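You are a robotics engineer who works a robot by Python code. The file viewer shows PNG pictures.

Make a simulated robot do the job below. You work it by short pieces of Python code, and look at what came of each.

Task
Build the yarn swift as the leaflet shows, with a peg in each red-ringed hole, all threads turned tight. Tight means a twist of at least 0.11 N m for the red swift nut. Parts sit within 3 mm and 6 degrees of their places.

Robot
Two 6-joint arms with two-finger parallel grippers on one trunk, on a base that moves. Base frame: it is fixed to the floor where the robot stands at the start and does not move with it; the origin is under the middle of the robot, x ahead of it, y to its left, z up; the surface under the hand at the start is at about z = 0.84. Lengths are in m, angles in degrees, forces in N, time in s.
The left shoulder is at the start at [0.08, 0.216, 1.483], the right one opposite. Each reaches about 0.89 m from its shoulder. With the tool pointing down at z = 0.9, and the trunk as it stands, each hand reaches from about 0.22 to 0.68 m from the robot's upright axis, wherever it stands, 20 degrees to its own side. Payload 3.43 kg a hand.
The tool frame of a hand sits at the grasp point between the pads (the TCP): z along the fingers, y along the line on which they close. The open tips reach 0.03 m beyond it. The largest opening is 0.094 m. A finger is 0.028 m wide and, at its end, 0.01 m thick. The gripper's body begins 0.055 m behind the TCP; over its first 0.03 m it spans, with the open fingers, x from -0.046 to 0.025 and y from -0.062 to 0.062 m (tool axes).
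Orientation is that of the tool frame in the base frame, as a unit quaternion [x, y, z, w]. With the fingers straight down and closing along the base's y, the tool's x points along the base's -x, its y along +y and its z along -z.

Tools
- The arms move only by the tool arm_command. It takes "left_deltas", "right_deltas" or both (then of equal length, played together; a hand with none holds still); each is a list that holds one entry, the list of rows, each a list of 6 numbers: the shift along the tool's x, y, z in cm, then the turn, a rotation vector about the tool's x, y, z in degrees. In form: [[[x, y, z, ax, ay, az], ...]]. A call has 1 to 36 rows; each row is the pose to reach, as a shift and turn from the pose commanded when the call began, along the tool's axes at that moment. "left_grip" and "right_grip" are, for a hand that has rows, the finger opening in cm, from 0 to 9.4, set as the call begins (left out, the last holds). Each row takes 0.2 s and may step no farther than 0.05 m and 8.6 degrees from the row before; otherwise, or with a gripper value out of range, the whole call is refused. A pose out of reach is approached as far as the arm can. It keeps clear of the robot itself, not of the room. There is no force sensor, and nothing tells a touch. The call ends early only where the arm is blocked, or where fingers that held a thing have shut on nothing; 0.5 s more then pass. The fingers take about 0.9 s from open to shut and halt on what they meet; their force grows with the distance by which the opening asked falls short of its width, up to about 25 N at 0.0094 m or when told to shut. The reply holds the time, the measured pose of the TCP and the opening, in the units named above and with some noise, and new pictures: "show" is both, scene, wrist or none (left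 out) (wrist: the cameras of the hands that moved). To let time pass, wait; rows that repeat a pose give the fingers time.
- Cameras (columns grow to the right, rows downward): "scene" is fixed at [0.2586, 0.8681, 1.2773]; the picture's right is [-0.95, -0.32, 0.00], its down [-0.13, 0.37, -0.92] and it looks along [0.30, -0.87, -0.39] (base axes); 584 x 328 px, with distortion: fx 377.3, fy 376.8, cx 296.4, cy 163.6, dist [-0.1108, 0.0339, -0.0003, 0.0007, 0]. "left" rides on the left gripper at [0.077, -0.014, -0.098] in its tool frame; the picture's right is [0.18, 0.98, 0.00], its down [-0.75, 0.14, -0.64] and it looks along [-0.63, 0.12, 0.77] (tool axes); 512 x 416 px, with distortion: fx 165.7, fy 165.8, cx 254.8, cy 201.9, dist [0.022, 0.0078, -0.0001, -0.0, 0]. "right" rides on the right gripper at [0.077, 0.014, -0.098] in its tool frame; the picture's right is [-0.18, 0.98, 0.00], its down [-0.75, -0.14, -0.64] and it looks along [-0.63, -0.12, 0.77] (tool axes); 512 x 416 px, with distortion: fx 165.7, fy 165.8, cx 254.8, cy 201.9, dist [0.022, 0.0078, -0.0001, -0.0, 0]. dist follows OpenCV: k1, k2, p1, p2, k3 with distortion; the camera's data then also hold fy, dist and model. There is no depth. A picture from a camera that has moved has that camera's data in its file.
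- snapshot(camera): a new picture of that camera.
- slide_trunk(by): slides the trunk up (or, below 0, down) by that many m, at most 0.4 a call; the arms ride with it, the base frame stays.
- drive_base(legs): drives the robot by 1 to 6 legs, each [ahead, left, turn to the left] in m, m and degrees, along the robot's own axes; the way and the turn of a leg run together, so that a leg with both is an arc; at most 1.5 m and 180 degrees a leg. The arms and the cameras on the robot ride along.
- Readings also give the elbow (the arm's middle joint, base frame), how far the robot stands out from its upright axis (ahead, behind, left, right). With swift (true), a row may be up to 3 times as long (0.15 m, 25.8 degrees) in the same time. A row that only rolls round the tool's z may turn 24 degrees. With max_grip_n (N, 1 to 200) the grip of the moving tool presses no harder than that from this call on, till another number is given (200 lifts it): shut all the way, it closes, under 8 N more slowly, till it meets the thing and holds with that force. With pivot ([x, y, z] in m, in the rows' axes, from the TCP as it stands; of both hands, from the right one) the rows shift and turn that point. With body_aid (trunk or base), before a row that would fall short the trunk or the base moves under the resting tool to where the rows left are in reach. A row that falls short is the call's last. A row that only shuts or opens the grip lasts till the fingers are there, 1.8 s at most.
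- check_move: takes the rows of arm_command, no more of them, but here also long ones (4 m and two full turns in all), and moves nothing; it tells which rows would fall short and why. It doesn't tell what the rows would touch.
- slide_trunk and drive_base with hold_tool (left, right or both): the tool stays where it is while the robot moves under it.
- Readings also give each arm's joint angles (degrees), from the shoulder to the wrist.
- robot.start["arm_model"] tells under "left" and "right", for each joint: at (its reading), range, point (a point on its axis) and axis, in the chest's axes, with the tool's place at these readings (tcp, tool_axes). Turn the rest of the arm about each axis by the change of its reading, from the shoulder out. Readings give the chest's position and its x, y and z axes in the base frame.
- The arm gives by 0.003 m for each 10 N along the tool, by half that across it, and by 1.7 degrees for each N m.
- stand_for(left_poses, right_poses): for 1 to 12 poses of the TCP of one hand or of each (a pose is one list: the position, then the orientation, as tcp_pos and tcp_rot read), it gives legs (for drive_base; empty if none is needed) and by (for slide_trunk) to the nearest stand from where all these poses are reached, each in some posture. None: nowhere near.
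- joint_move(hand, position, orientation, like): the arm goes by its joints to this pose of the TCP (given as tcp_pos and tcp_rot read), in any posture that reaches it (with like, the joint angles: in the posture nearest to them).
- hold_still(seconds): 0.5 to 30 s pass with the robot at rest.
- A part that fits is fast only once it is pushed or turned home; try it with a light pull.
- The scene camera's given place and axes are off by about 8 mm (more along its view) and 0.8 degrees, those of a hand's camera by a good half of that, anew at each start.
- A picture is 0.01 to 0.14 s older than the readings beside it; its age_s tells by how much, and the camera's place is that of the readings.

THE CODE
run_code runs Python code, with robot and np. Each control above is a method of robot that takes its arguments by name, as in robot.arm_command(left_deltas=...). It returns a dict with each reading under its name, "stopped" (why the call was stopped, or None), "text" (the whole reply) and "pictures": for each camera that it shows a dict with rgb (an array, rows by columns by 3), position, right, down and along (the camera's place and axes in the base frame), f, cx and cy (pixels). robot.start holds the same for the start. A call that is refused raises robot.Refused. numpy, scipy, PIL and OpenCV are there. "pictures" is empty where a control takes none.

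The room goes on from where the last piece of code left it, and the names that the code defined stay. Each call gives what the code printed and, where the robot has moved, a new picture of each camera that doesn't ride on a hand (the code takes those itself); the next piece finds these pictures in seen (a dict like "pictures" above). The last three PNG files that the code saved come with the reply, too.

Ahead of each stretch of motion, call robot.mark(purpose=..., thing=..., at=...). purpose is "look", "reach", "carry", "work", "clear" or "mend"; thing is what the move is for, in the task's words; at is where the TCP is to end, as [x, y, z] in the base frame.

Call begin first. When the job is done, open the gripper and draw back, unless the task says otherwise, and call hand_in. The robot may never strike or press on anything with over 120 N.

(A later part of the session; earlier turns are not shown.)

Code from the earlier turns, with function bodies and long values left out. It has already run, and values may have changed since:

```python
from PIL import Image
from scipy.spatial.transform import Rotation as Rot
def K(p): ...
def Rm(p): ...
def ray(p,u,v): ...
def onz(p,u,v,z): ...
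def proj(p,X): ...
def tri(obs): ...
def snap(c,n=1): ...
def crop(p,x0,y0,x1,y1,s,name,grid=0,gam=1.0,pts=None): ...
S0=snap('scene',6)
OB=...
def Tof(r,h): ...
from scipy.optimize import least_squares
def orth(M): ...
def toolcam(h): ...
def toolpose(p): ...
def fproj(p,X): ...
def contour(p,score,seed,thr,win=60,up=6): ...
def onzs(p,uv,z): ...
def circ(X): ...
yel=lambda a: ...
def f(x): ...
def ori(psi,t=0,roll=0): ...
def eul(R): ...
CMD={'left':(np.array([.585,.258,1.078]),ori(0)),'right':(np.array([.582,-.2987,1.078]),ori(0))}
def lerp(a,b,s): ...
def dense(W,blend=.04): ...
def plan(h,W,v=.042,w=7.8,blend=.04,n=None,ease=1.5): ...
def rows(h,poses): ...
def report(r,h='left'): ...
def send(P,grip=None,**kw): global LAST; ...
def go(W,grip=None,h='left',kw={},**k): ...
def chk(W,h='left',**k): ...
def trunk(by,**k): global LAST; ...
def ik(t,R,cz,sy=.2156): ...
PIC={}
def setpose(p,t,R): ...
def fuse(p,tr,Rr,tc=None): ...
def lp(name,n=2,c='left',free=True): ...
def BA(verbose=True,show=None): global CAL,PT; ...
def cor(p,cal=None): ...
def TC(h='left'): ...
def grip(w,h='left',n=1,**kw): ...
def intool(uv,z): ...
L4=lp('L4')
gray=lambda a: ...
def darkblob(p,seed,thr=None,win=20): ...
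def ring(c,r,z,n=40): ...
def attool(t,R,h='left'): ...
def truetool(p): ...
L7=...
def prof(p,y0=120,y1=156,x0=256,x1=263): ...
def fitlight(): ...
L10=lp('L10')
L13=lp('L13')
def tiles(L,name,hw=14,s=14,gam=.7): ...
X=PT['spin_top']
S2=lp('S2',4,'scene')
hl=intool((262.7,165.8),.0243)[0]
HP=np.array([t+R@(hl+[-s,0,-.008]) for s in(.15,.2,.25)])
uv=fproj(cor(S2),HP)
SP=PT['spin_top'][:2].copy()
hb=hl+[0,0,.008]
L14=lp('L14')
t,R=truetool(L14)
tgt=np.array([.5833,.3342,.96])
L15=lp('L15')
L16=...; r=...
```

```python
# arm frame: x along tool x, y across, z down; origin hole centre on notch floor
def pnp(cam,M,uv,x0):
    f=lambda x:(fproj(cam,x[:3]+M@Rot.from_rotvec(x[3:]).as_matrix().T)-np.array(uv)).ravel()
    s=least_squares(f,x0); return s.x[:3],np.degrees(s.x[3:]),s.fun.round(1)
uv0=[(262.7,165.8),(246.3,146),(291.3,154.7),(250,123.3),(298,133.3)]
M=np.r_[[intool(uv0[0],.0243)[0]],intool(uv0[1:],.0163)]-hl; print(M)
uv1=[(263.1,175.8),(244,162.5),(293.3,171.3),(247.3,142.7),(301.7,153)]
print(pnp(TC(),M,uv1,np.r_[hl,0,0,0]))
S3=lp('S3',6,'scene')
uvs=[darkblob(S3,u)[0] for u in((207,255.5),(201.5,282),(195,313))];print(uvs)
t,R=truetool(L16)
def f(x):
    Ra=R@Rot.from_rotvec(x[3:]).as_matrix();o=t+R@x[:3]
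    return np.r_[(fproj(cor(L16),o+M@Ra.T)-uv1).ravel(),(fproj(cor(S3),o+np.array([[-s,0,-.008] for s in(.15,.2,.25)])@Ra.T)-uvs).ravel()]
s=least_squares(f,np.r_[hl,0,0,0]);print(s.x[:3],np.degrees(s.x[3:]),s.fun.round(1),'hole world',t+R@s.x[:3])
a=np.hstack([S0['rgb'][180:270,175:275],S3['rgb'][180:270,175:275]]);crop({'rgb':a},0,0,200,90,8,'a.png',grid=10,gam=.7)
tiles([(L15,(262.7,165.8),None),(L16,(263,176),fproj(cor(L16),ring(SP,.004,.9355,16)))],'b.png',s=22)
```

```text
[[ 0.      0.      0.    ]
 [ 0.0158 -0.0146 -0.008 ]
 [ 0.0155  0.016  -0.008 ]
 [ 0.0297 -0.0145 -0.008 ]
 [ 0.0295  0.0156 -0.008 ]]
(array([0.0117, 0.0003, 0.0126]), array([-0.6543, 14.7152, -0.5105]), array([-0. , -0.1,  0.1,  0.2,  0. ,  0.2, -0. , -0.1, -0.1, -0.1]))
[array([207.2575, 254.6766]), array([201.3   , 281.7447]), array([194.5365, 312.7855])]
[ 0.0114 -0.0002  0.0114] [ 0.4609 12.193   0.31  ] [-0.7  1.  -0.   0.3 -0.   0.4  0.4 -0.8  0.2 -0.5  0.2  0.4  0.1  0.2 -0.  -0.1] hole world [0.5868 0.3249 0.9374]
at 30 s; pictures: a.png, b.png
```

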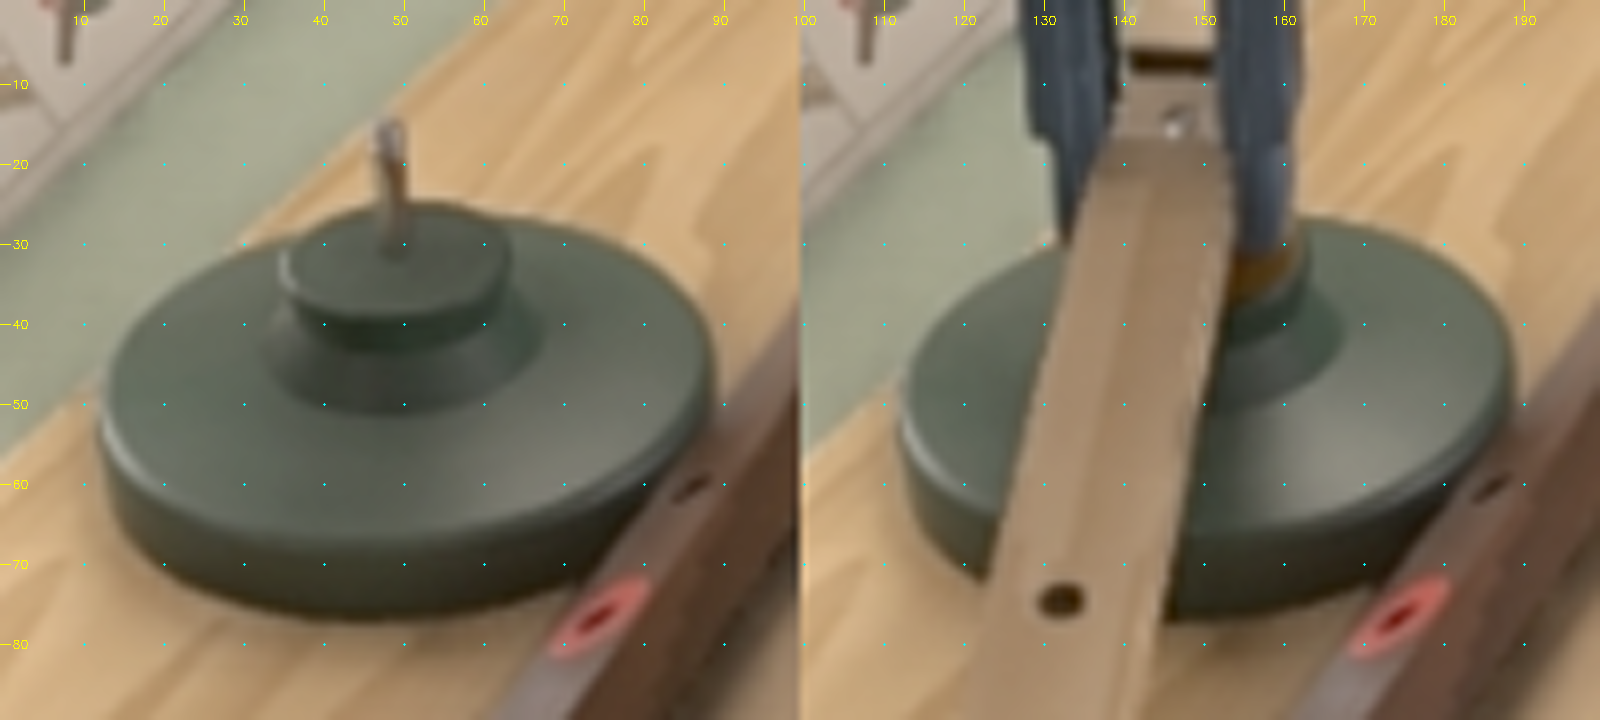

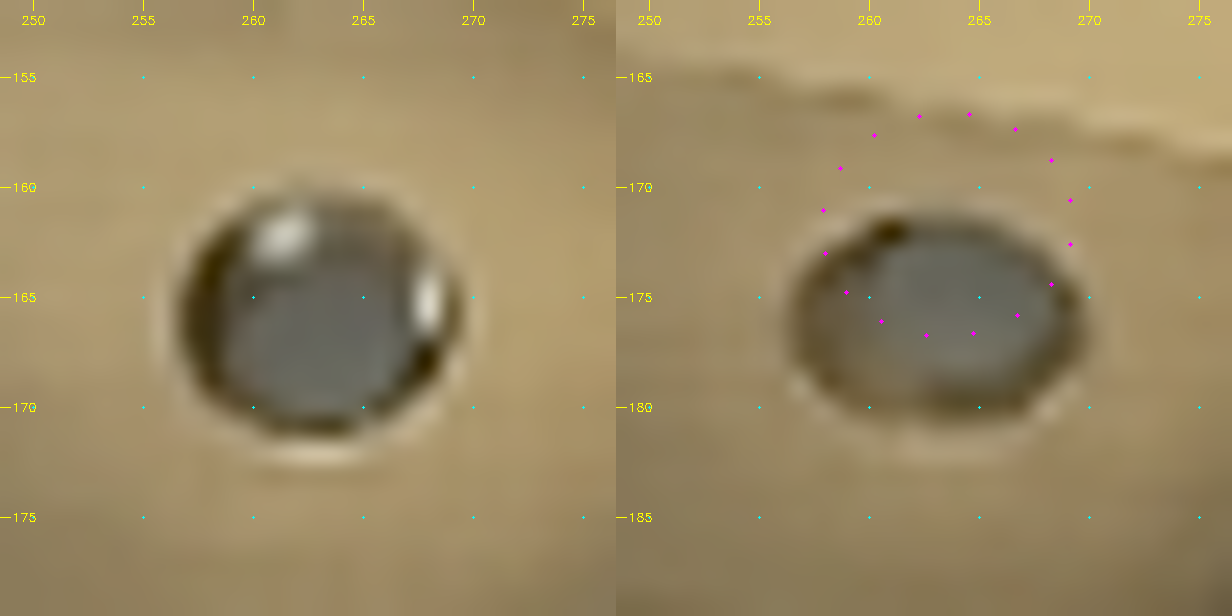

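```python
ha=np.array([.0116,.0001,.0122]); Ra=Rot.from_rotvec([0,np.radians(13),0]).as_matrix()
hm=ha+Ra@[0,0,.004]
def pose_for(pw,pt,R): return (np.array(pw)-R@pt,R)
print((ori(110,13)@Ra)[:,2],(ori(110,-13)@Ra)[:,2])
sg=13 if abs((ori(110,13)@Ra)[2,2])>.99 else -13
off=np.array([.0006,-.0006,-.0006])
pw=np.r_[SP,.9335]+off
W=[pose_for(pw+[0,.001,0],hm,ori(110))]+[pose_for(pw+[0,0,.001*s],hm,ori(110,sg*s)) for s in(.33,.67,1)]
print(W[0][0],W[-1][0])
robot.mark(purpose='mend',thing='light arm',at=list(W[-1][0]))
r=go(W,v=.006,w=3,blend=0,ease=1)
L17=lp('L17'); crop(L17,200,110,330,220,9,'a.png',grid=10,gam=.7,pts=fproj(cor(L17),np.r_[ring(SP,.004,.9355,16),ring(SP,.025,.908)]))
S3=lp('S3',6,'scene')
a=np.hstack([S0['rgb'][180:270,175:275],S3['rgb'][180:270,175:275]]);crop({'rgb':a},0,0,200,90,8,'b.png',grid=10,gam=.7)
```

```text
[ 0. -0. -1.] [ 0.1499 -0.4119 -0.8988]
[0.584  0.3342 0.949 ] [0.5854 0.3295 0.9524]
left t 31.8 tcp [0.5851 0.3304 0.9539] [110.26  13.19  -0.05] err mm [-0.3  0.9  1.5] w 0.0298 q [7.8, 28.7, 0.0, 65.2, -13.0, -96.5, 101.3] chest 1.4676  
L17 cam-tool [0.5841 0.3315 0.9519] fused [0.5849 0.3305 0.9527] [110.28  13.12  -0.06]
at 32 s; pictures: scene, a.png, b.png
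```

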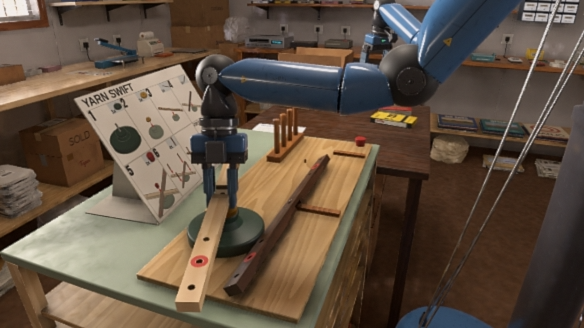

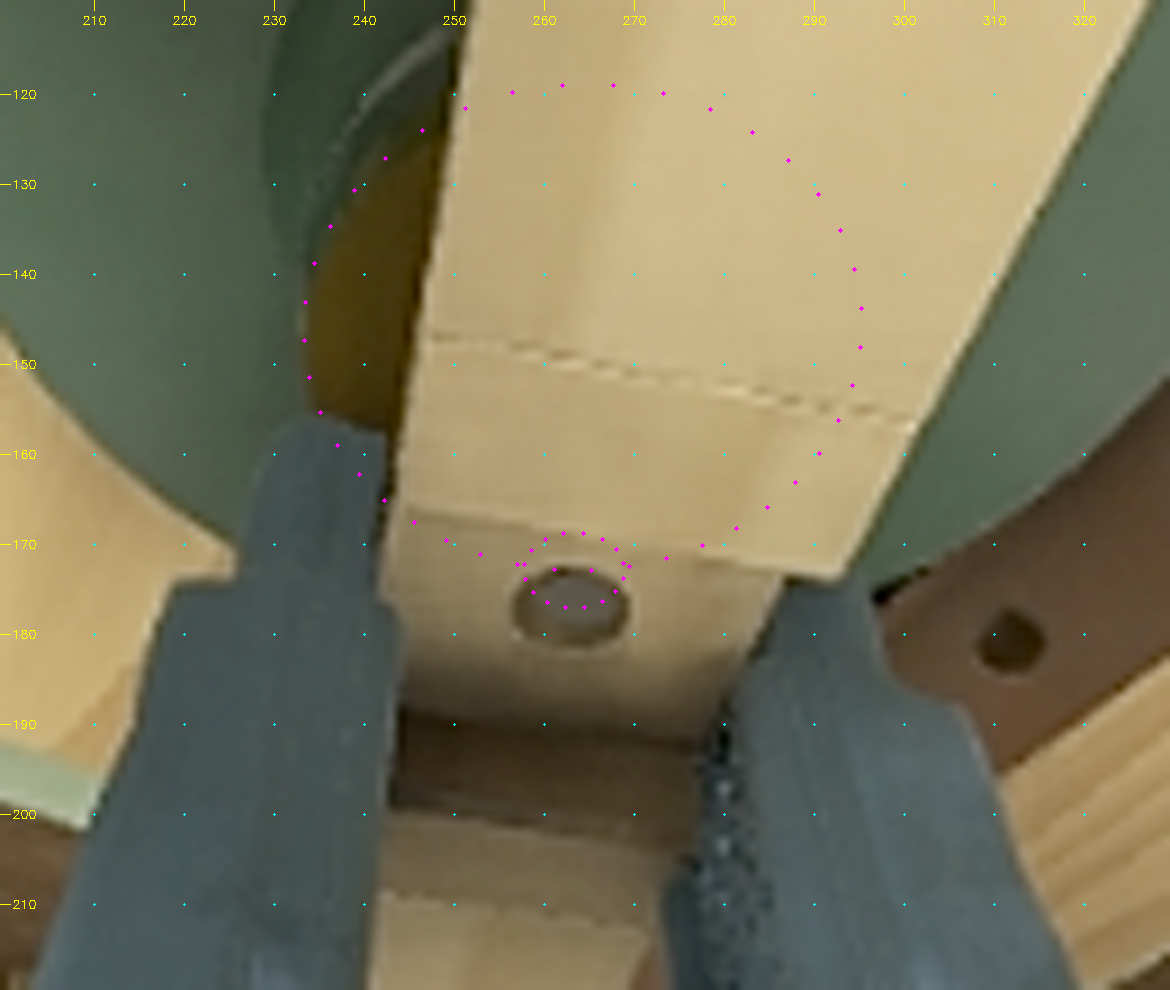

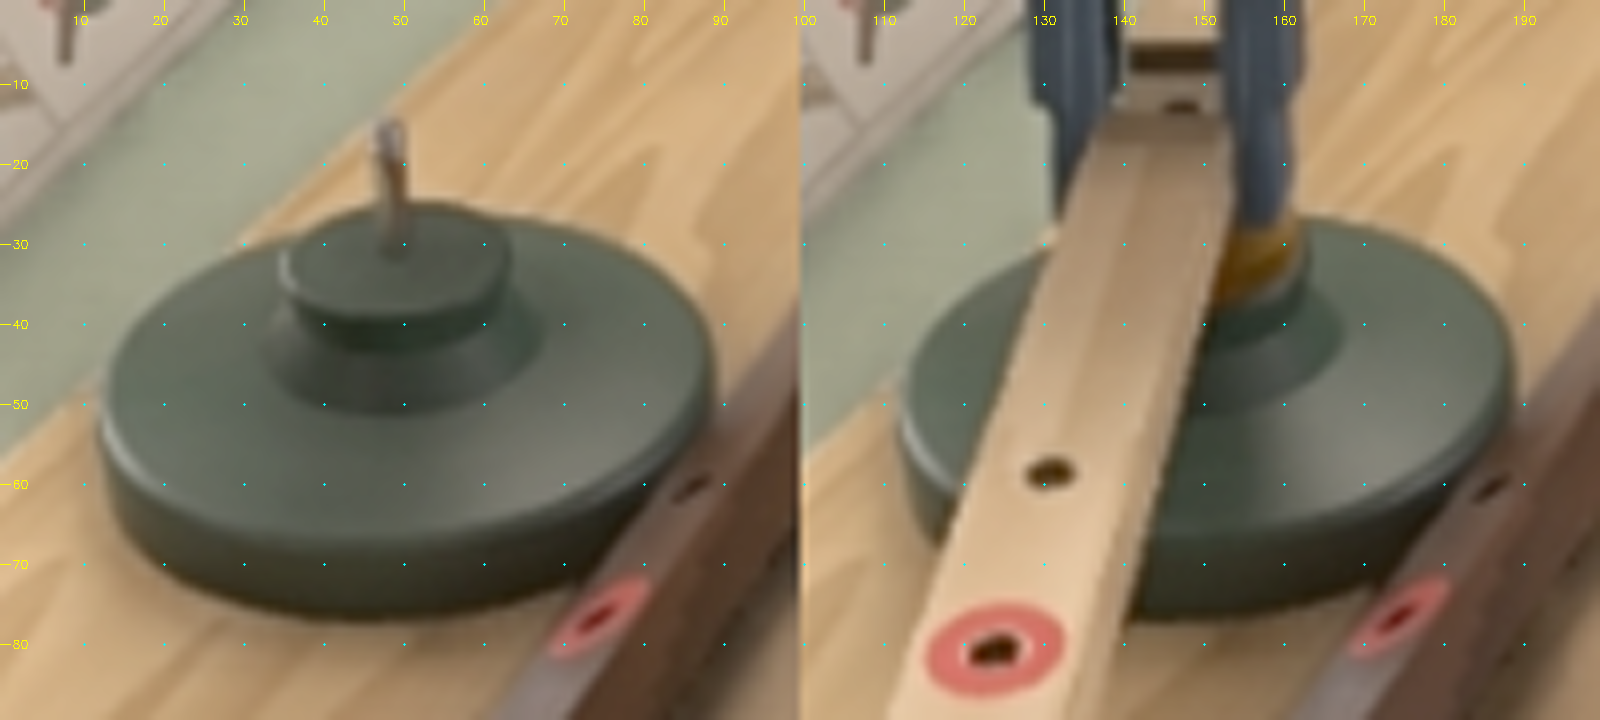

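```python
def armfit(Lp,Sp,uvh,uvs,Mh=None,ss=(.15,.2,.25)):
    t,R=truetool(Lp); Mh=M if Mh is None else Mh
    def f(x):
        Ra=R@Rot.from_rotvec(x[3:]).as_matrix();o=t+R@x[:3]
        return np.r_[(fproj(cor(Lp),o+Mh@Ra.T)-uvh).ravel(),(fproj(cor(Sp),o+np.array([[-s,0,-.008] for s in ss])@Ra.T)-uvs).ravel()]
    s=least_squares(f,np.r_[hl,0,0,0]);Rw=R@Rot.from_rotvec(s.x[3:]).as_matrix()
    print(s.x[:3],np.degrees(s.x[3:]),s.fun.round(1),'hole world',t+R@s.x[:3],eul(Rw)); return s.x
uv2=[(263,177),(243.4,165.7),(293.3,174.2),(246.6,146.7),(301.5,157)]
print(pnp(TC(),M,uv2,np.r_[hl,0,0,0]))
uvs=[darkblob(S3,u)[0] for u in((206,238.5),(198.6,260.8),(191,287))];print(uvs)
x=armfit(L17,S3,uv2,uvs)
tiles([(L17,(263,176),fproj(cor(L17),ring(SP,.004,.9355,16))),(L17,(263,176),None)],'b.png',s=22,gam=.6)
print(fproj(cor(L17),PT['dk_L1']),darkblob(L17,(312,181))[0])
print(fproj(cor(L16),PT['dk_L1']),darkblob(L16,(312,196))[0])
crop(L17,0,0,512,260,3,'a.png',grid=20,gam=.8,pts=fproj(cor(L17),ring(SP,.075,.87,90)))
```

```text
(array([0.0113, 0.0003, 0.0115]), array([-0.6676, 17.7372, -0.6974]), array([-0. , -0. ,  0.2, -0. , -0.1,  0.1, -0.1,  0. ,  0.1, -0.1]))
[array([205.8422, 238.6888]), array([198.928 , 260.9008]), array([190.9386, 286.8511])]
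[ 0.0109 -0.0002  0.0105] [ 0.4795 15.5317  0.2335] [-0.8  1.   0.   0.1 -0.2  0.3  0.4 -0.6  0.3 -0.5  0.2  0.4  0.1  0.1 -0.  -0.1] hole world [0.5879 0.3228 0.9401] [109.97    -2.4082  -0.5087]
[[310.8726 180.1915]] [311.9064 180.7745]
[[310.0156 196.0436]] [312.2365 196.1155]
at 32 s; pictures: b.png, a.png
```

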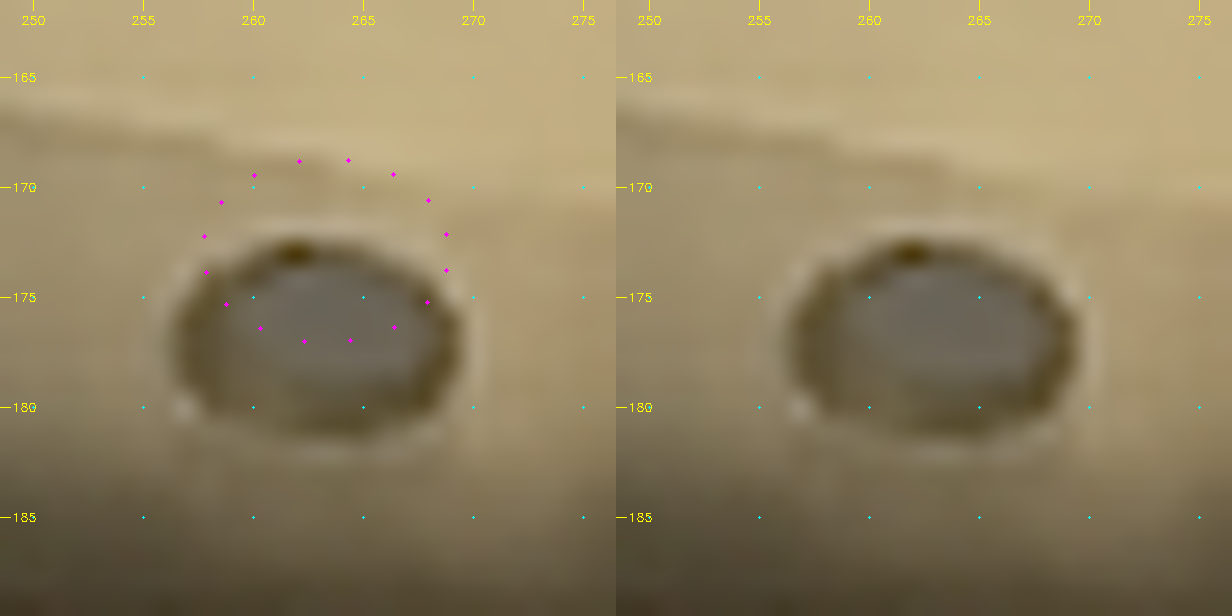

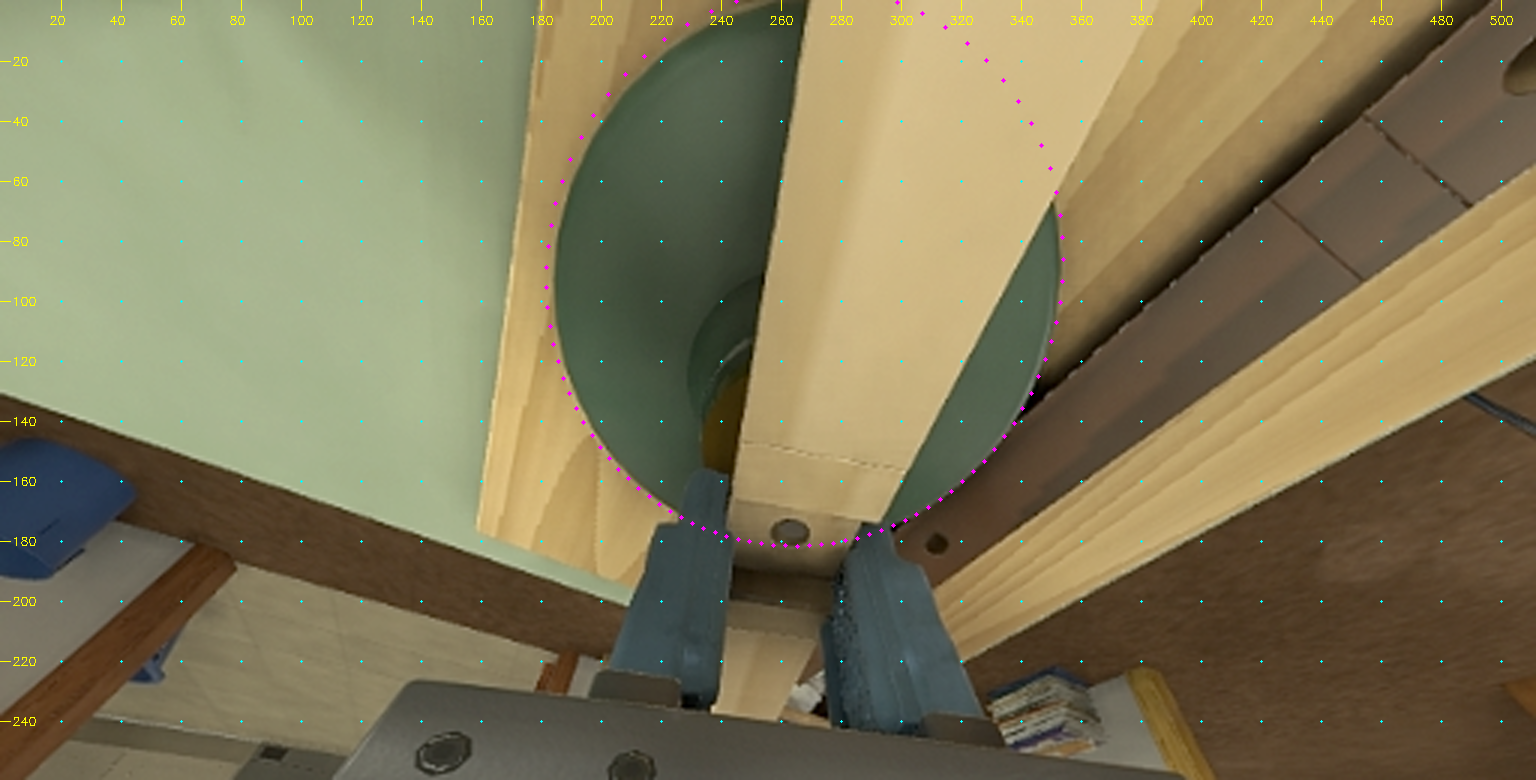

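```python
from scipy.ndimage import map_coordinates
def edgepts(p,cam,c,r,z,score,n=120,span=.005,minc=20):
    out=[];img=score(p['rgb'].astype(float))
    for a in np.linspace(0,2*np.pi,n,endpoint=False):
        rr=np.linspace(r-span,r+span,61);X=np.c_[c[0]+rr*np.cos(a),c[1]+rr*np.sin(a),np.full(61,z)];uv=fproj(cam,X)
        if uv.min()<1 or uv[:,0].max()>510 or uv[:,1].max()>230: continue
        v=map_coordinates(img,[uv[:,1],uv[:,0]],order=1); lo,hi=v[:10].mean(),v[-10:].mean()
        if lo>0 or hi<8 or hi-lo<minc: continue
        k=np.where(v>(lo+hi)/2)[0][0]; s=((lo+hi)/2-v[k-1])/(v[k]-v[k-1]); out.append(uv[k-1]+s*(uv[k]-uv[k-1]))
    return np.array(out)
rg=lambda a:a[...,0]-a[...,1]
def basefit(p,z=.868,r=None,c=None):
    e=edgepts(p,cor(p),SP if c is None else c,.0745,z,rg); X=onzs(cor(p),e,z)
    if r is None: return circ(X),len(e)
    s=least_squares(lambda x:np.linalg.norm(X[:,:2]-x,axis=1)-r,SP,loss='soft_l1',f_scale=.0003); return s.x,s.fun.std().round(5),len(e)
for nm in('L4','L5','L10','L13','L14','L15','L16','L17'):
    print(nm,basefit(PIC[nm]),basefit(PIC[nm],r=.0745))
```

```text
L4 ((array([0.5879, 0.322 , 0.0749]), np.float64(0.00018751618402165632)), 80) (array([0.5875, 0.3222]), np.float64(0.0003), 80)
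L5 ((array([0.5877, 0.3224, 0.0744]), np.float64(0.00014470881916688573)), 80) (array([0.5879, 0.3224]), np.float64(0.00016), 80)
L10 ((array([0.5873, 0.3218, 0.0745]), np.float64(0.00023852172237895941)), 100) (array([0.5872, 0.3218]), np.float64(0.00024), 100)
L13 ((array([0.5872, 0.3219, 0.0745]), np.float64(0.0001343389894961844)), 65) (array([0.5872, 0.3219]), np.float64(0.00013), 65)
L14 ((array([0.5877, 0.3226, 0.0742]), np.float64(0.00026512894249510046)), 76) (array([0.5875, 0.3228]), np.float64(0.00029), 76)
L15 ((array([0.5866, 0.323 , 0.0744]), np.float64(0.00023046655987937954)), 75) (array([0.5866, 0.323 ]), np.float64(0.00023), 75)
L16 ((array([0.5864, 0.3229, 0.0744]), np.float64(0.0001764291174743656)), 69) (array([0.5863, 0.3229]), np.float64(0.00018), 69)
L17 ((array([0.5864, 0.3227, 0.0748]), np.float64(0.0001531664520815578)), 64) (array([0.5865, 0.3228]), np.float64(0.00018), 64)
at 32 s; pictures: none, as the robot has not moved
```

```python
ha=np.array([.0111,.0003,.011]); Ra=Rot.from_rotvec([0,np.radians(16),0]).as_matrix(); hb=ha+Ra@[0,0,.008]
t,R=truetool(L17); print(t+R@ha,t+R@hb,CMD['left'][0]-t)
off=CMD['left'][0]+CMD['left'][1]@hb-(t+R@hb); print(off)
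SP=np.array([.5868,.3229]); Rl=ori(110,16)
W=[pose_for(np.r_[SP,.931]+off,hb,Rl),pose_for(np.r_[SP,.925]+off,hb,Rl)]
robot.mark(purpose='mend',thing='light arm',at=list(W[-1][0]))
r=go(W,v=.003,w=2,blend=0,ease=1)
L18=lp('L18',free=False); t,R=truetool(L18); print(t+R@hb,basefit(L18,r=.0745))
crop(L18,200,110,330,220,9,'a.png',grid=10,gam=.7)
```

```text
[0.5875 0.3226 0.9395] [0.5876 0.3222 0.9315] [ 0.0005 -0.001  -0.0003]
[ 0.0005 -0.0011 -0.0003]
left t 33.0 tcp [0.5853 0.3299 0.9502] [109.86  16.05  -0.25] err mm [0.3 0.8 3.9] w 0.0298 q [6.6, 29.2, 0.0, 63.3, -15.8, -95.8, 102.2] chest 1.4682  
L18 cam-tool [0.5842 0.3302 0.9494] fused [0.5848 0.33   0.9498] [109.93  16.05  -0.27]
[0.5872 0.3228 0.9281] (array([0.5865, 0.3233]), np.float64(0.00025), 67)
at 33 s; pictures: scene, a.png
```

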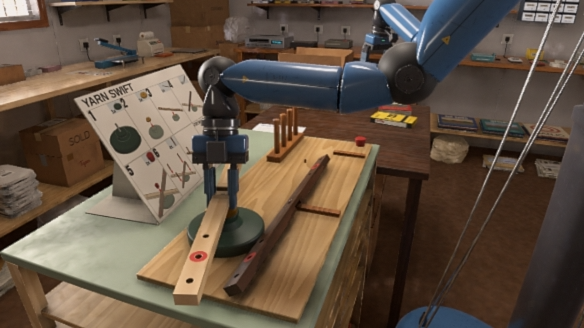

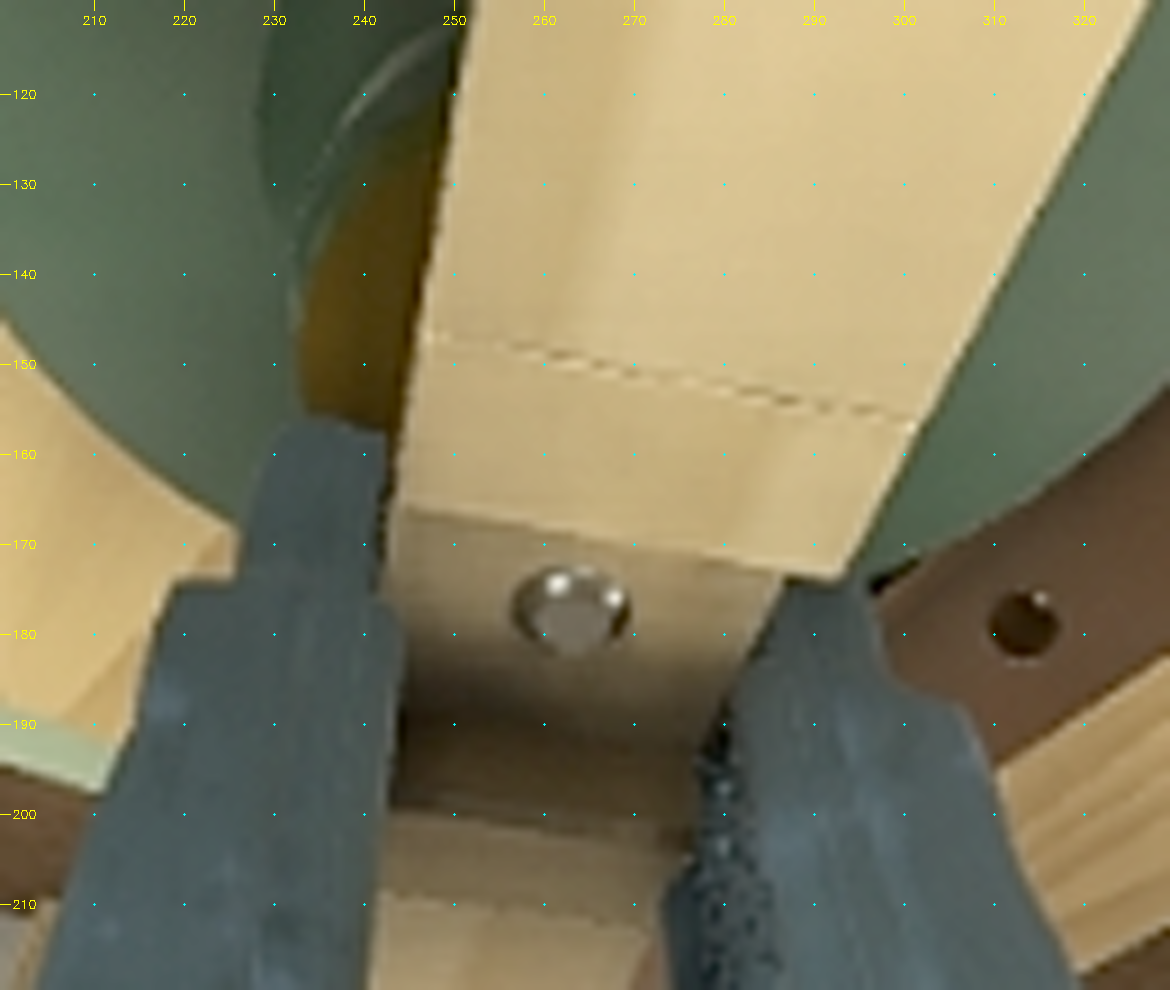

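```python
p0=CMD['left'][0]; d=np.array([-.0008,.0006,0])
W=[(p0+d+[0,0,.004],Rl)]
r=go(W,v=.003,w=2,blend=0,ease=.6)
L19=lp('L19',free=False); t,R=truetool(L19); bf=basefit(L19,r=.0745); print(t+R@hb,bf,(t+R@hb)[:2]-bf[0])
tiles([(L18,(263,177),None),(L19,(263,177),None)],'b.png',s=22,gam=.6)
```

```text
left t 33.5 tcp [0.5853 0.3299 0.9502] [109.91  16.07  -0.1 ] err mm [ 1.1  0.2 -0.1] w 0.0298 q [6.6, 28.9, 0.0, 63.9, -15.8, -96.2, 102.1] chest 1.4695  
L19 cam-tool [0.5843 0.3302 0.9493] fused [0.5848 0.3301 0.9498] [109.95  16.04  -0.17]
[0.5872 0.3228 0.9281] (array([0.5865, 0.3232]), np.float64(0.00027), 66) [ 0.0007 -0.0004]
at 34 s; pictures: scene, b.png
```

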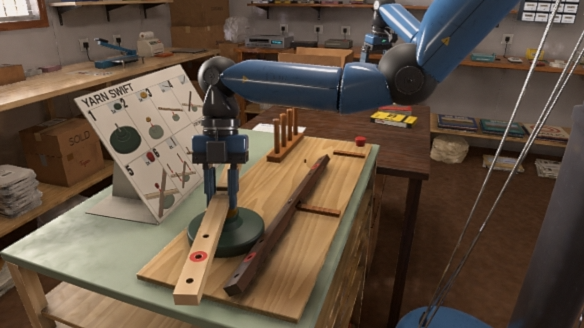

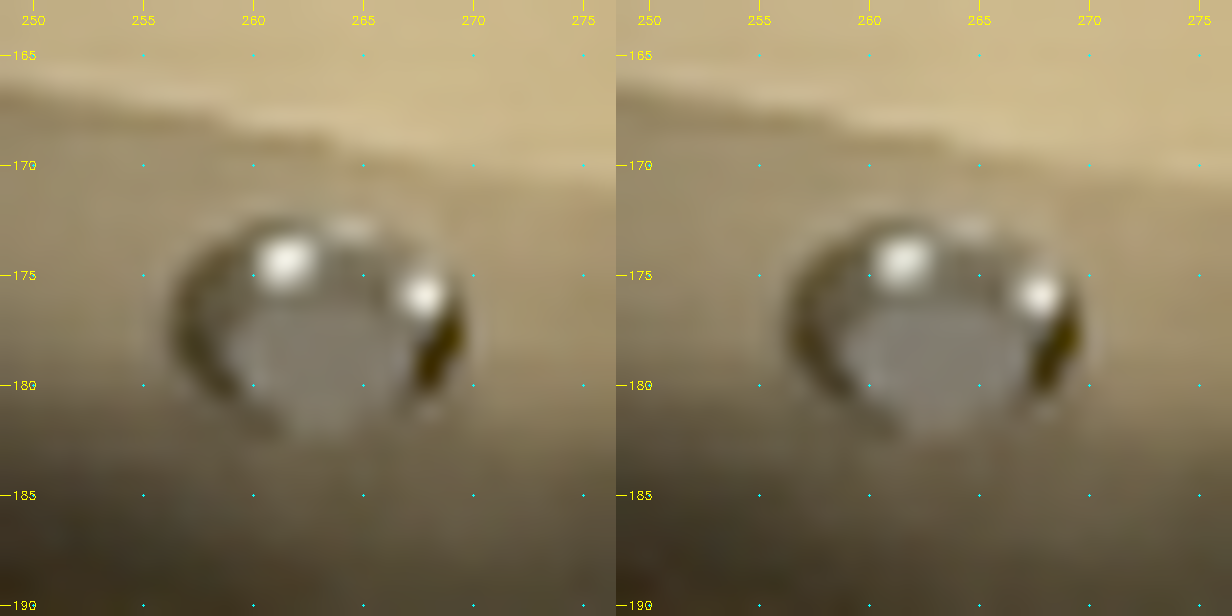

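```python
c0=p0+d*.5+[0,0,.0012]
u=np.array([np.cos(np.radians(110)),np.sin(np.radians(110)),0]);v_=np.cross([0,0,1],u)
seq=[(.7,0),(1.4,0),(.5,0),(-.5,0),(-1.4,0),(-.6,.6),(0,1.3),(0,.4),(0,-.5),(0,-1.3),(0,-.6),(0,0)]
r=send({'left':[(c0+(a*u+b*v_)/1000,Rl) for a,b in seq]})
L20=lp('L20',free=False); t,R=truetool(L20); bf=basefit(L20,r=.0745); print(t+R@hb,bf,(t+R@hb)[:2]-bf[0])
tiles([(L19,(263,177),None),(L20,(263,177),None)],'b.png',s=22,gam=.6)
```

```text
left t 36.2 tcp [0.5852 0.3299 0.9502] [109.86  16.05  -0.25] err mm [0.6 0.5 2.7] w 0.0298 q [6.6, 29.0, 0.0, 63.7, -15.8, -96.0, 102.2] chest 1.4684  
L20 cam-tool [0.5843 0.3301 0.9493] fused [0.5847 0.33   0.9497] [109.95  16.02  -0.28]
[0.5871 0.3228 0.9281] (array([0.5866, 0.3232]), np.float64(0.00021), 66) [ 0.0006 -0.0005]
at 36 s; pictures: scene, b.png
```

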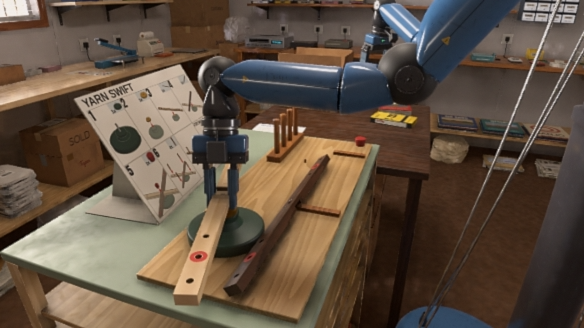

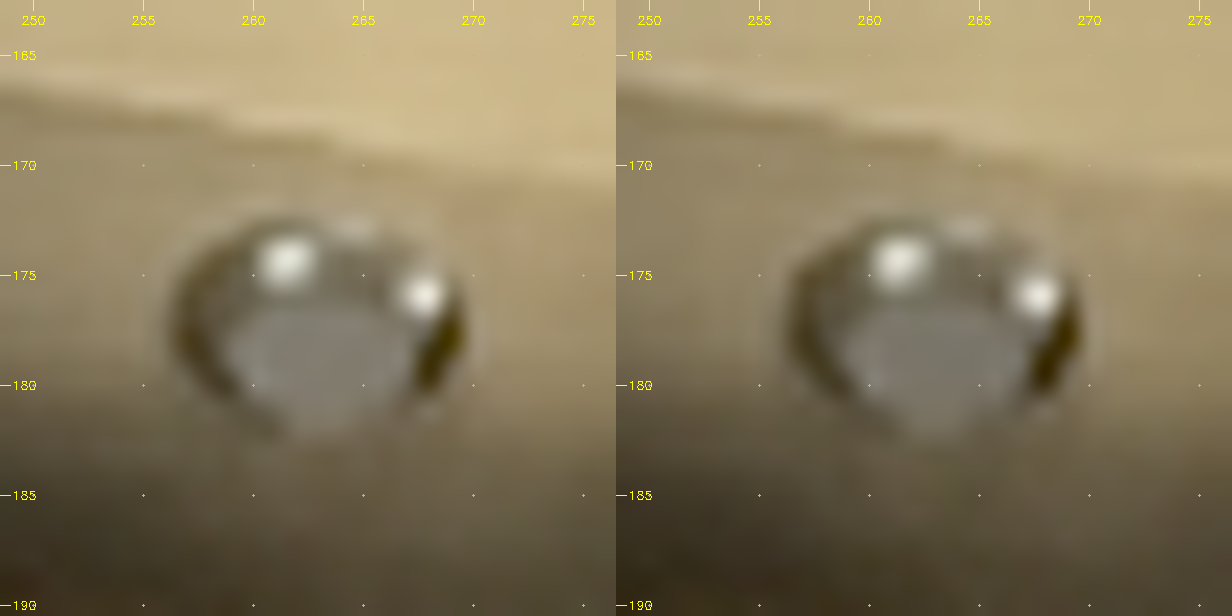

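```python
Xt,e=tri([(cor(L4),320.8,179.7),(cor(L10),259.2,162.3),(cor(L13),212.6,149.6),(cor(L7),259.8,203.3)]);print(Xt,e)
for p,uv,h_ in((L15,(263,166.8),hl),(L18,(263,179),ha),(L20,(262.8,179),ha)):
    t,R=truetool(p); a=onzs(cor(p),[uv],Xt[2])[0]; b=t+R@h_; print(a,b,(a-b)@u*1000,(a-b)@v_*1000)
def hover_check(nm):
    p=lp(nm,free=False); t,R=truetool(p); bf=basefit(p,r=.0745); o=np.r_[bf[0]-(t+R@hb)[:2],0]; print('hole bottom',t+R@hb,bf,'spindle-hole u,v',(o@u*1000).round(2),(o@v_*1000).round(2)); return p
p1=p0+(.8*u+.35*v_)/1000+[0,0,.0052]
r=send({'left':[(p1,Rl)]*2})
L21=hover_check('L21')
tiles([(L20,(263,177),None),(L21,(263,177),None)],'b.png',s=22,gam=.6)
```

```text
[0.5877 0.3219 0.9366] [np.float64(0.0004962119081845239), np.float64(0.0001858970444437103), np.float64(0.00024735910604850857), np.float64(0.00026204160288637263)]
[0.5868 0.323  0.9366] [0.5874 0.3225 0.9364] 0.6760136304434428 0.37617626908512813
[0.5865 0.3236 0.9366] [0.5871 0.3228 0.9361] 0.9926089219962186 0.2723380505697324
[0.5866 0.3236 0.9366] [0.5871 0.3227 0.9361] 0.9757086134790838 0.12537750489383626
left t 36.8 tcp [0.5851 0.3291 0.9527] [109.85  16.15  -0.19] err mm [ 0.7 -0.7  1.2] w 0.0298 q [6.7, 29.0, 0.0, 64.2, -15.8, -96.5, 101.9] chest 1.4673  
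L21 cam-tool [0.5849 0.3314 0.9519] fused [0.585  0.3302 0.9523] [109.88  16.06  -0.08]
hole bottom [0.5874 0.323  0.9307] (array([0.5862, 0.3239]), np.float64(0.00029), 65) spindle-hole u,v 1.26 0.75
at 37 s; pictures: scene, b.png
```

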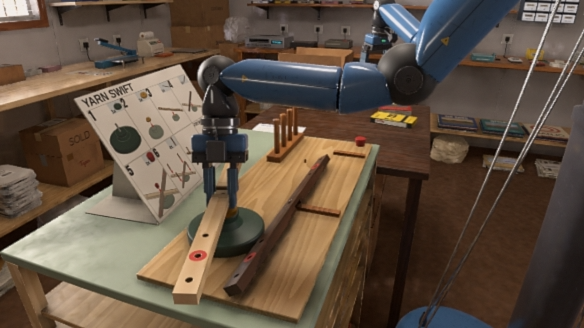

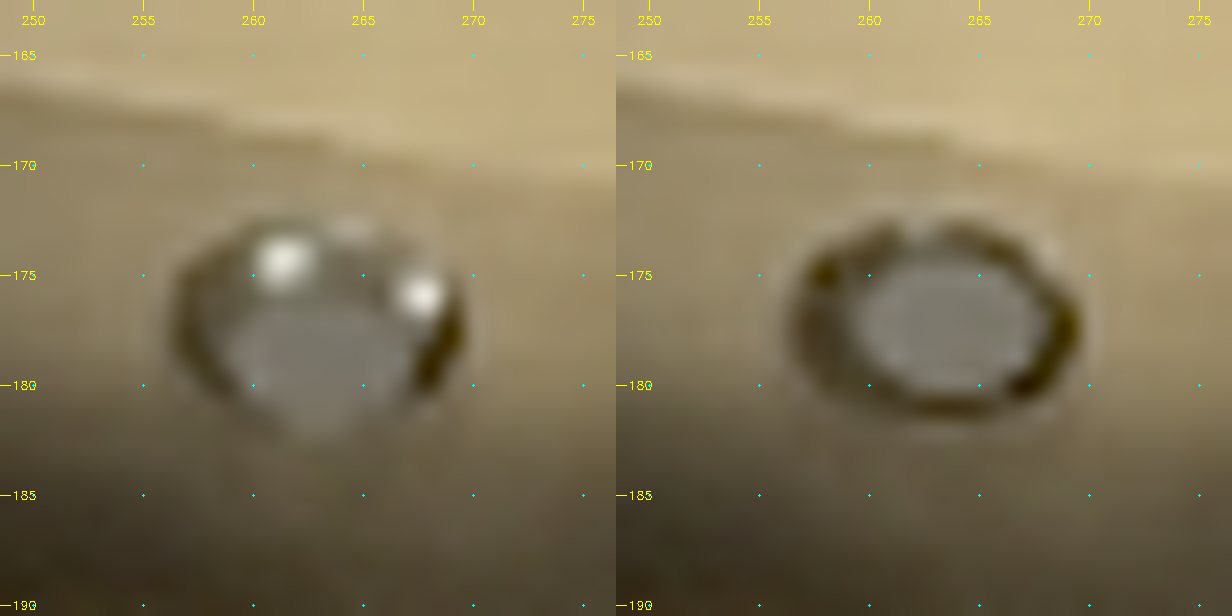

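```python
p1=p1+(1.3*u+.6*v_)/1000
r=send({'left':[(p1,Rl)]*2})
L22=hover_check('L22')
tiles([(L21,(263,177),None),(L22,(263,177),None)],'b.png',s=22,gam=.6)
```

```text
left t 37.4 tcp [0.5833 0.3301 0.9522] [110.    15.92  -0.08] err mm [-0.  -0.7  0.7] w 0.0298 q [6.6, 28.8, 0.0, 64.4, -15.7, -96.5, 102.0] chest 1.4674  
L22 cam-tool [0.585  0.3316 0.951 ] fused [0.5842 0.3308 0.9516] [109.97  15.93  -0.1 ]
hole bottom [0.5865 0.3235 0.93  ] (array([0.5867, 0.3243]), np.float64(0.00027), 65) spindle-hole u,v 0.63 -0.42
at 37 s; pictures: scene, b.png
```

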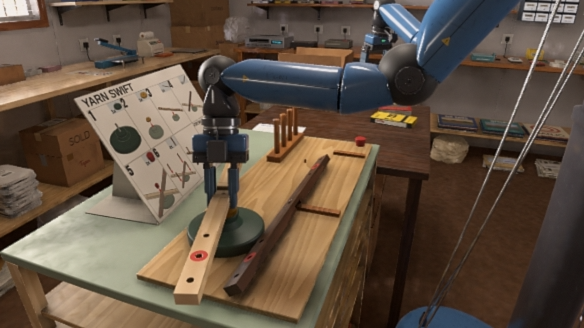

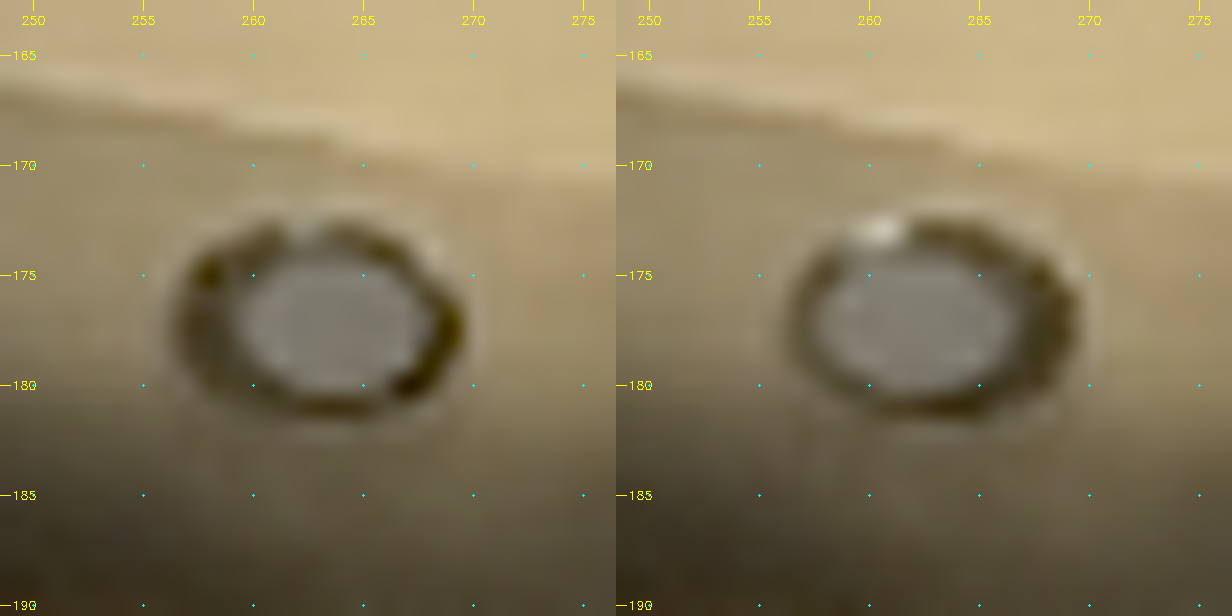

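```python
def ref(p):
    c=cor(p); uv=darkblob(p,fproj(c,PT['dk_L1'])[0]+[1,0])[0]; return onzs(c,[uv],PT['dk_L1'][2])[0][:2]
def corner(p,X):
    uv=fproj(cor(p),X)[0]; return uv
for nm in('L4','L5','L10','L14','L15','L16','L17','L18','L20','L21','L22'):
    p=PIC[nm]; b=basefit(p)[0][0]
    try: a=ref(p); print(nm,b,a,(b[:2]-a)*1000, truetool(p)[0][2].round(4))
    except Exception as e: print(nm,e)
S4=lp('S4',8,'scene')
def shift(A,B,box,m=None):
    x0,y0,x1,y1=box;a=A['rgb'].astype(np.float32).mean(2);b=B['rgb'].astype(np.float32).mean(2)
    yy,xx=np.mgrid[y0:y1,x0:x1]
    f=lambda x:(map_coordinates(b,[yy+x[1],xx+x[0]],order=3)*x[2]+x[3]-a[y0:y1,x0:x1]).ravel()
    return least_squares(f,[0.01,0.01,1,0],diff_step=None,x_scale=[1,1,1,10],jac='3-point').x
A=dict(rgb=S0['rgb'].astype(float));
def shift(A,B,box):
    x0,y0,x1,y1=box;a=A['rgb'].astype(float).mean(2);b=B['rgb'].astype(float).mean(2);yy,xx=np.mgrid[y0:y1,x0:x1]
    return least_squares(lambda x:(map_coordinates(b,[yy+x[1],xx+x[0]],order=3)*x[2]+x[3]-a[y0:y1,x0:x1]).ravel(),[0.01,0.01,1,0]).x
for B in (S2,S3,S4): print(shift(S0,B,(241,202,266,226)),shift(S0,B,(184,208,200,236)),shift(S0,B,(130,262,160,285)))
crop(S4,200,175,250,225,18,'a.png',grid=5,gam=.7)
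```

```text
L4 [0.5879 0.3221 0.075 ] [0.4999 0.349 ] [ 87.9557 -26.9716] 0.9804
L5 [0.5877 0.3224 0.0744] [0.5001 0.3488] [ 87.5644 -26.3416] 0.9687
L10 [0.5872 0.3219 0.0746] [0.4996 0.3482] [ 87.6209 -26.3555] 0.9933
L14 [0.5876 0.3226 0.0742] [0.5004 0.3479] [ 87.2265 -25.3464] 0.9722
L15 [0.5866 0.323  0.0744] [0.5097 0.3349] [ 76.919  -11.9667] 0.9606
L16 [0.5863 0.3229 0.0745] [0.4976 0.3478] [ 88.7621 -24.8472] 0.9487
L17 [0.5864 0.3227 0.0748] [0.4981 0.3492] [ 88.2083 -26.4444] 0.9527
L18 [0.5865 0.3232 0.0746] [0.4988 0.3497] [ 87.6606 -26.4687] 0.9498
L20 [0.5865 0.3232 0.0746] [0.499  0.3497] [ 87.5113 -26.4835] 0.9497
L21 [0.5861 0.3237 0.075 ] [0.4979 0.3502] [ 88.2218 -26.5618] 0.9523
L22 [0.5866 0.3242 0.0748] [0.4987 0.3509] [ 87.9444 -26.6661] 0.9516
[ 5.8565  3.3293  0.929  10.2143] [-0.0032 -0.0372  1.0235 -2.5839] [-0.0054  0.0117  0.9875  1.4109]
[ -0.0385  -0.1219   1.0956 -12.1729] [-0.3927 -0.2366  0.8934 11.4893] [ 0.0107 -0.0478  1.0084  0.7631]
[ -0.012   -0.149    1.0995 -12.106 ] [-0.6959 -0.5807  0.8382 14.3437] [ 0.0075 -0.0508  1.0062  0.8911]
at 37 s; pictures: a.png
```

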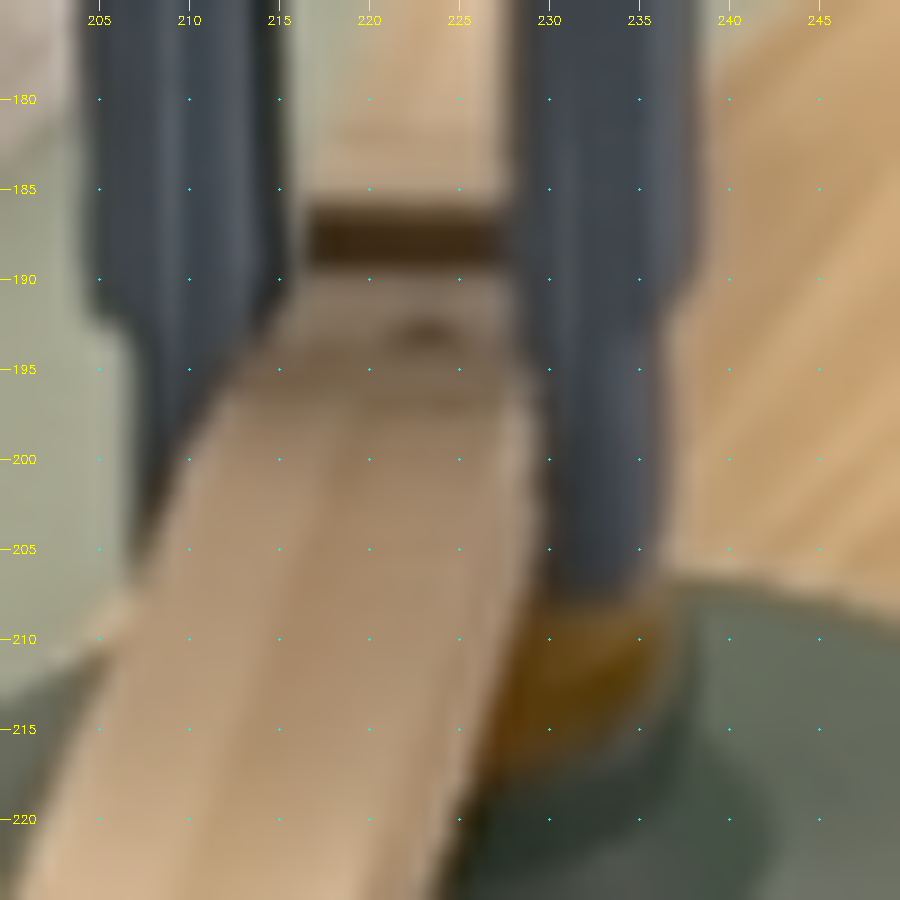

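```python
p1=p1+(.8*u-.3*v_)/1000
r=send({'left':[(p1,Rl),(p1-[0,0,.0005],Rl),(p1-[0,0,.0025],Rl),(p1-[0,0,.0045],Rl)]})
L23=hover_check('L23')
tiles([(L22,(263,177),None),(L23,(263,177),None)],'b.png',s=22,gam=.6)
```

```text
left t 38.5 tcp [0.5832 0.3311 0.9483] [109.99  16.17  -0.04] err mm [-0.2 -0.5  1.3] w 0.0298 q [6.8, 28.8, 0.0, 63.6, -15.7, -95.8, 102.0] chest 1.4674  
L23 cam-tool [0.5838 0.3309 0.9457] fused [0.5835 0.331  0.947 ] [110.    16.02  -0.1 ]
hole bottom [0.5859 0.3237 0.9254] (array([0.5866, 0.3233]), np.float64(0.00027), 68) spindle-hole u,v -0.61 -0.56
at 39 s; pictures: scene, b.png
```

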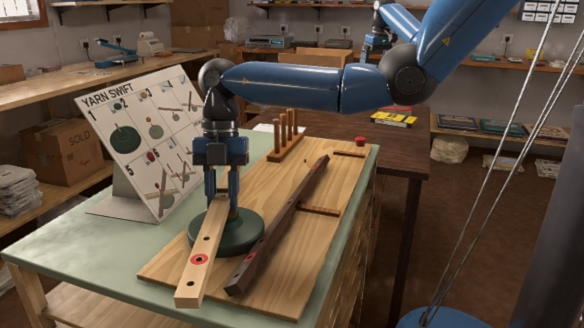

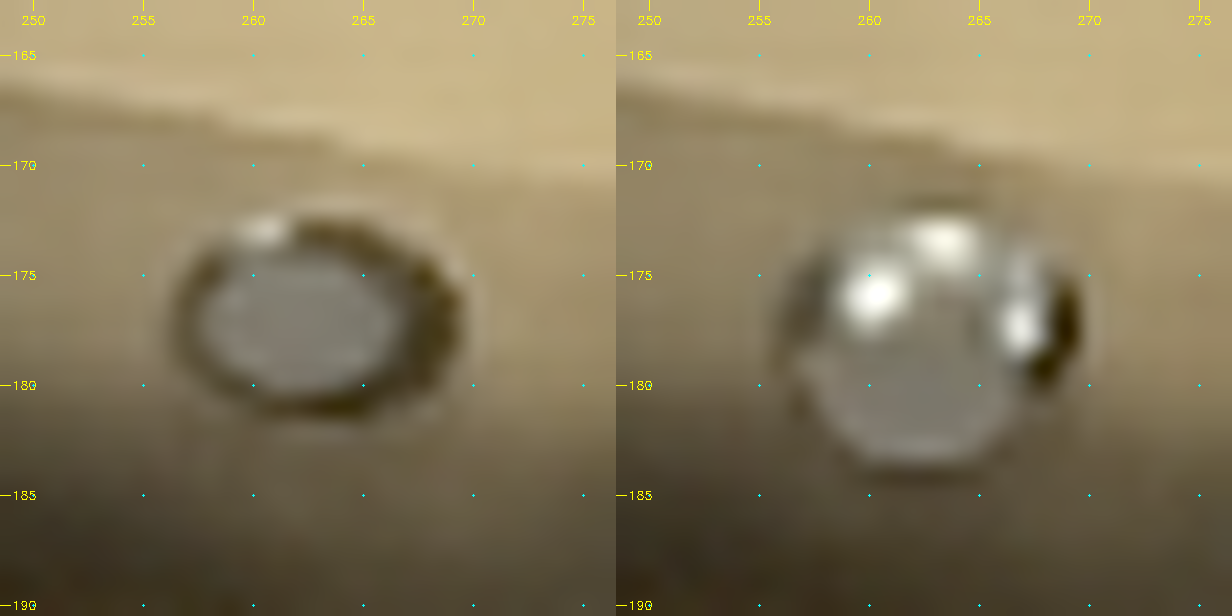

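```python
p2=CMD['left'][0]+(-.35*u-.3*v_)/1000; p2[2]=.9412
robot.mark(purpose='carry',thing='light arm',at=list(p2))
r=go([(p2,Rl)],v=.003,ease=.8)
L24=hover_check('L24')
crop(L24,200,110,330,220,8,'a.png',grid=10,gam=.7)
S4=lp('S4',4,'scene');crop(S4,195,175,255,235,14,'b.png',grid=5,gam=.7)
```

```text
left t 39.4 tcp [0.5841 0.3317 0.9452] [110.03  16.05  -0.28] err mm [0.3 0.3 4. ] w 0.0298 q [6.8, 29.1, 0.0, 62.4, -15.7, -94.9, 102.2] chest 1.4695  
L24 cam-tool [0.5826 0.3311 0.9439] fused [0.5833 0.3314 0.9446] [109.92  16.    -0.22]
hole bottom [0.5857 0.3241 0.9229] (array([0.586 , 0.3239]), np.float64(0.00022), 66) spindle-hole u,v -0.34 -0.19
at 39 s; pictures: scene, a.png, b.png
```

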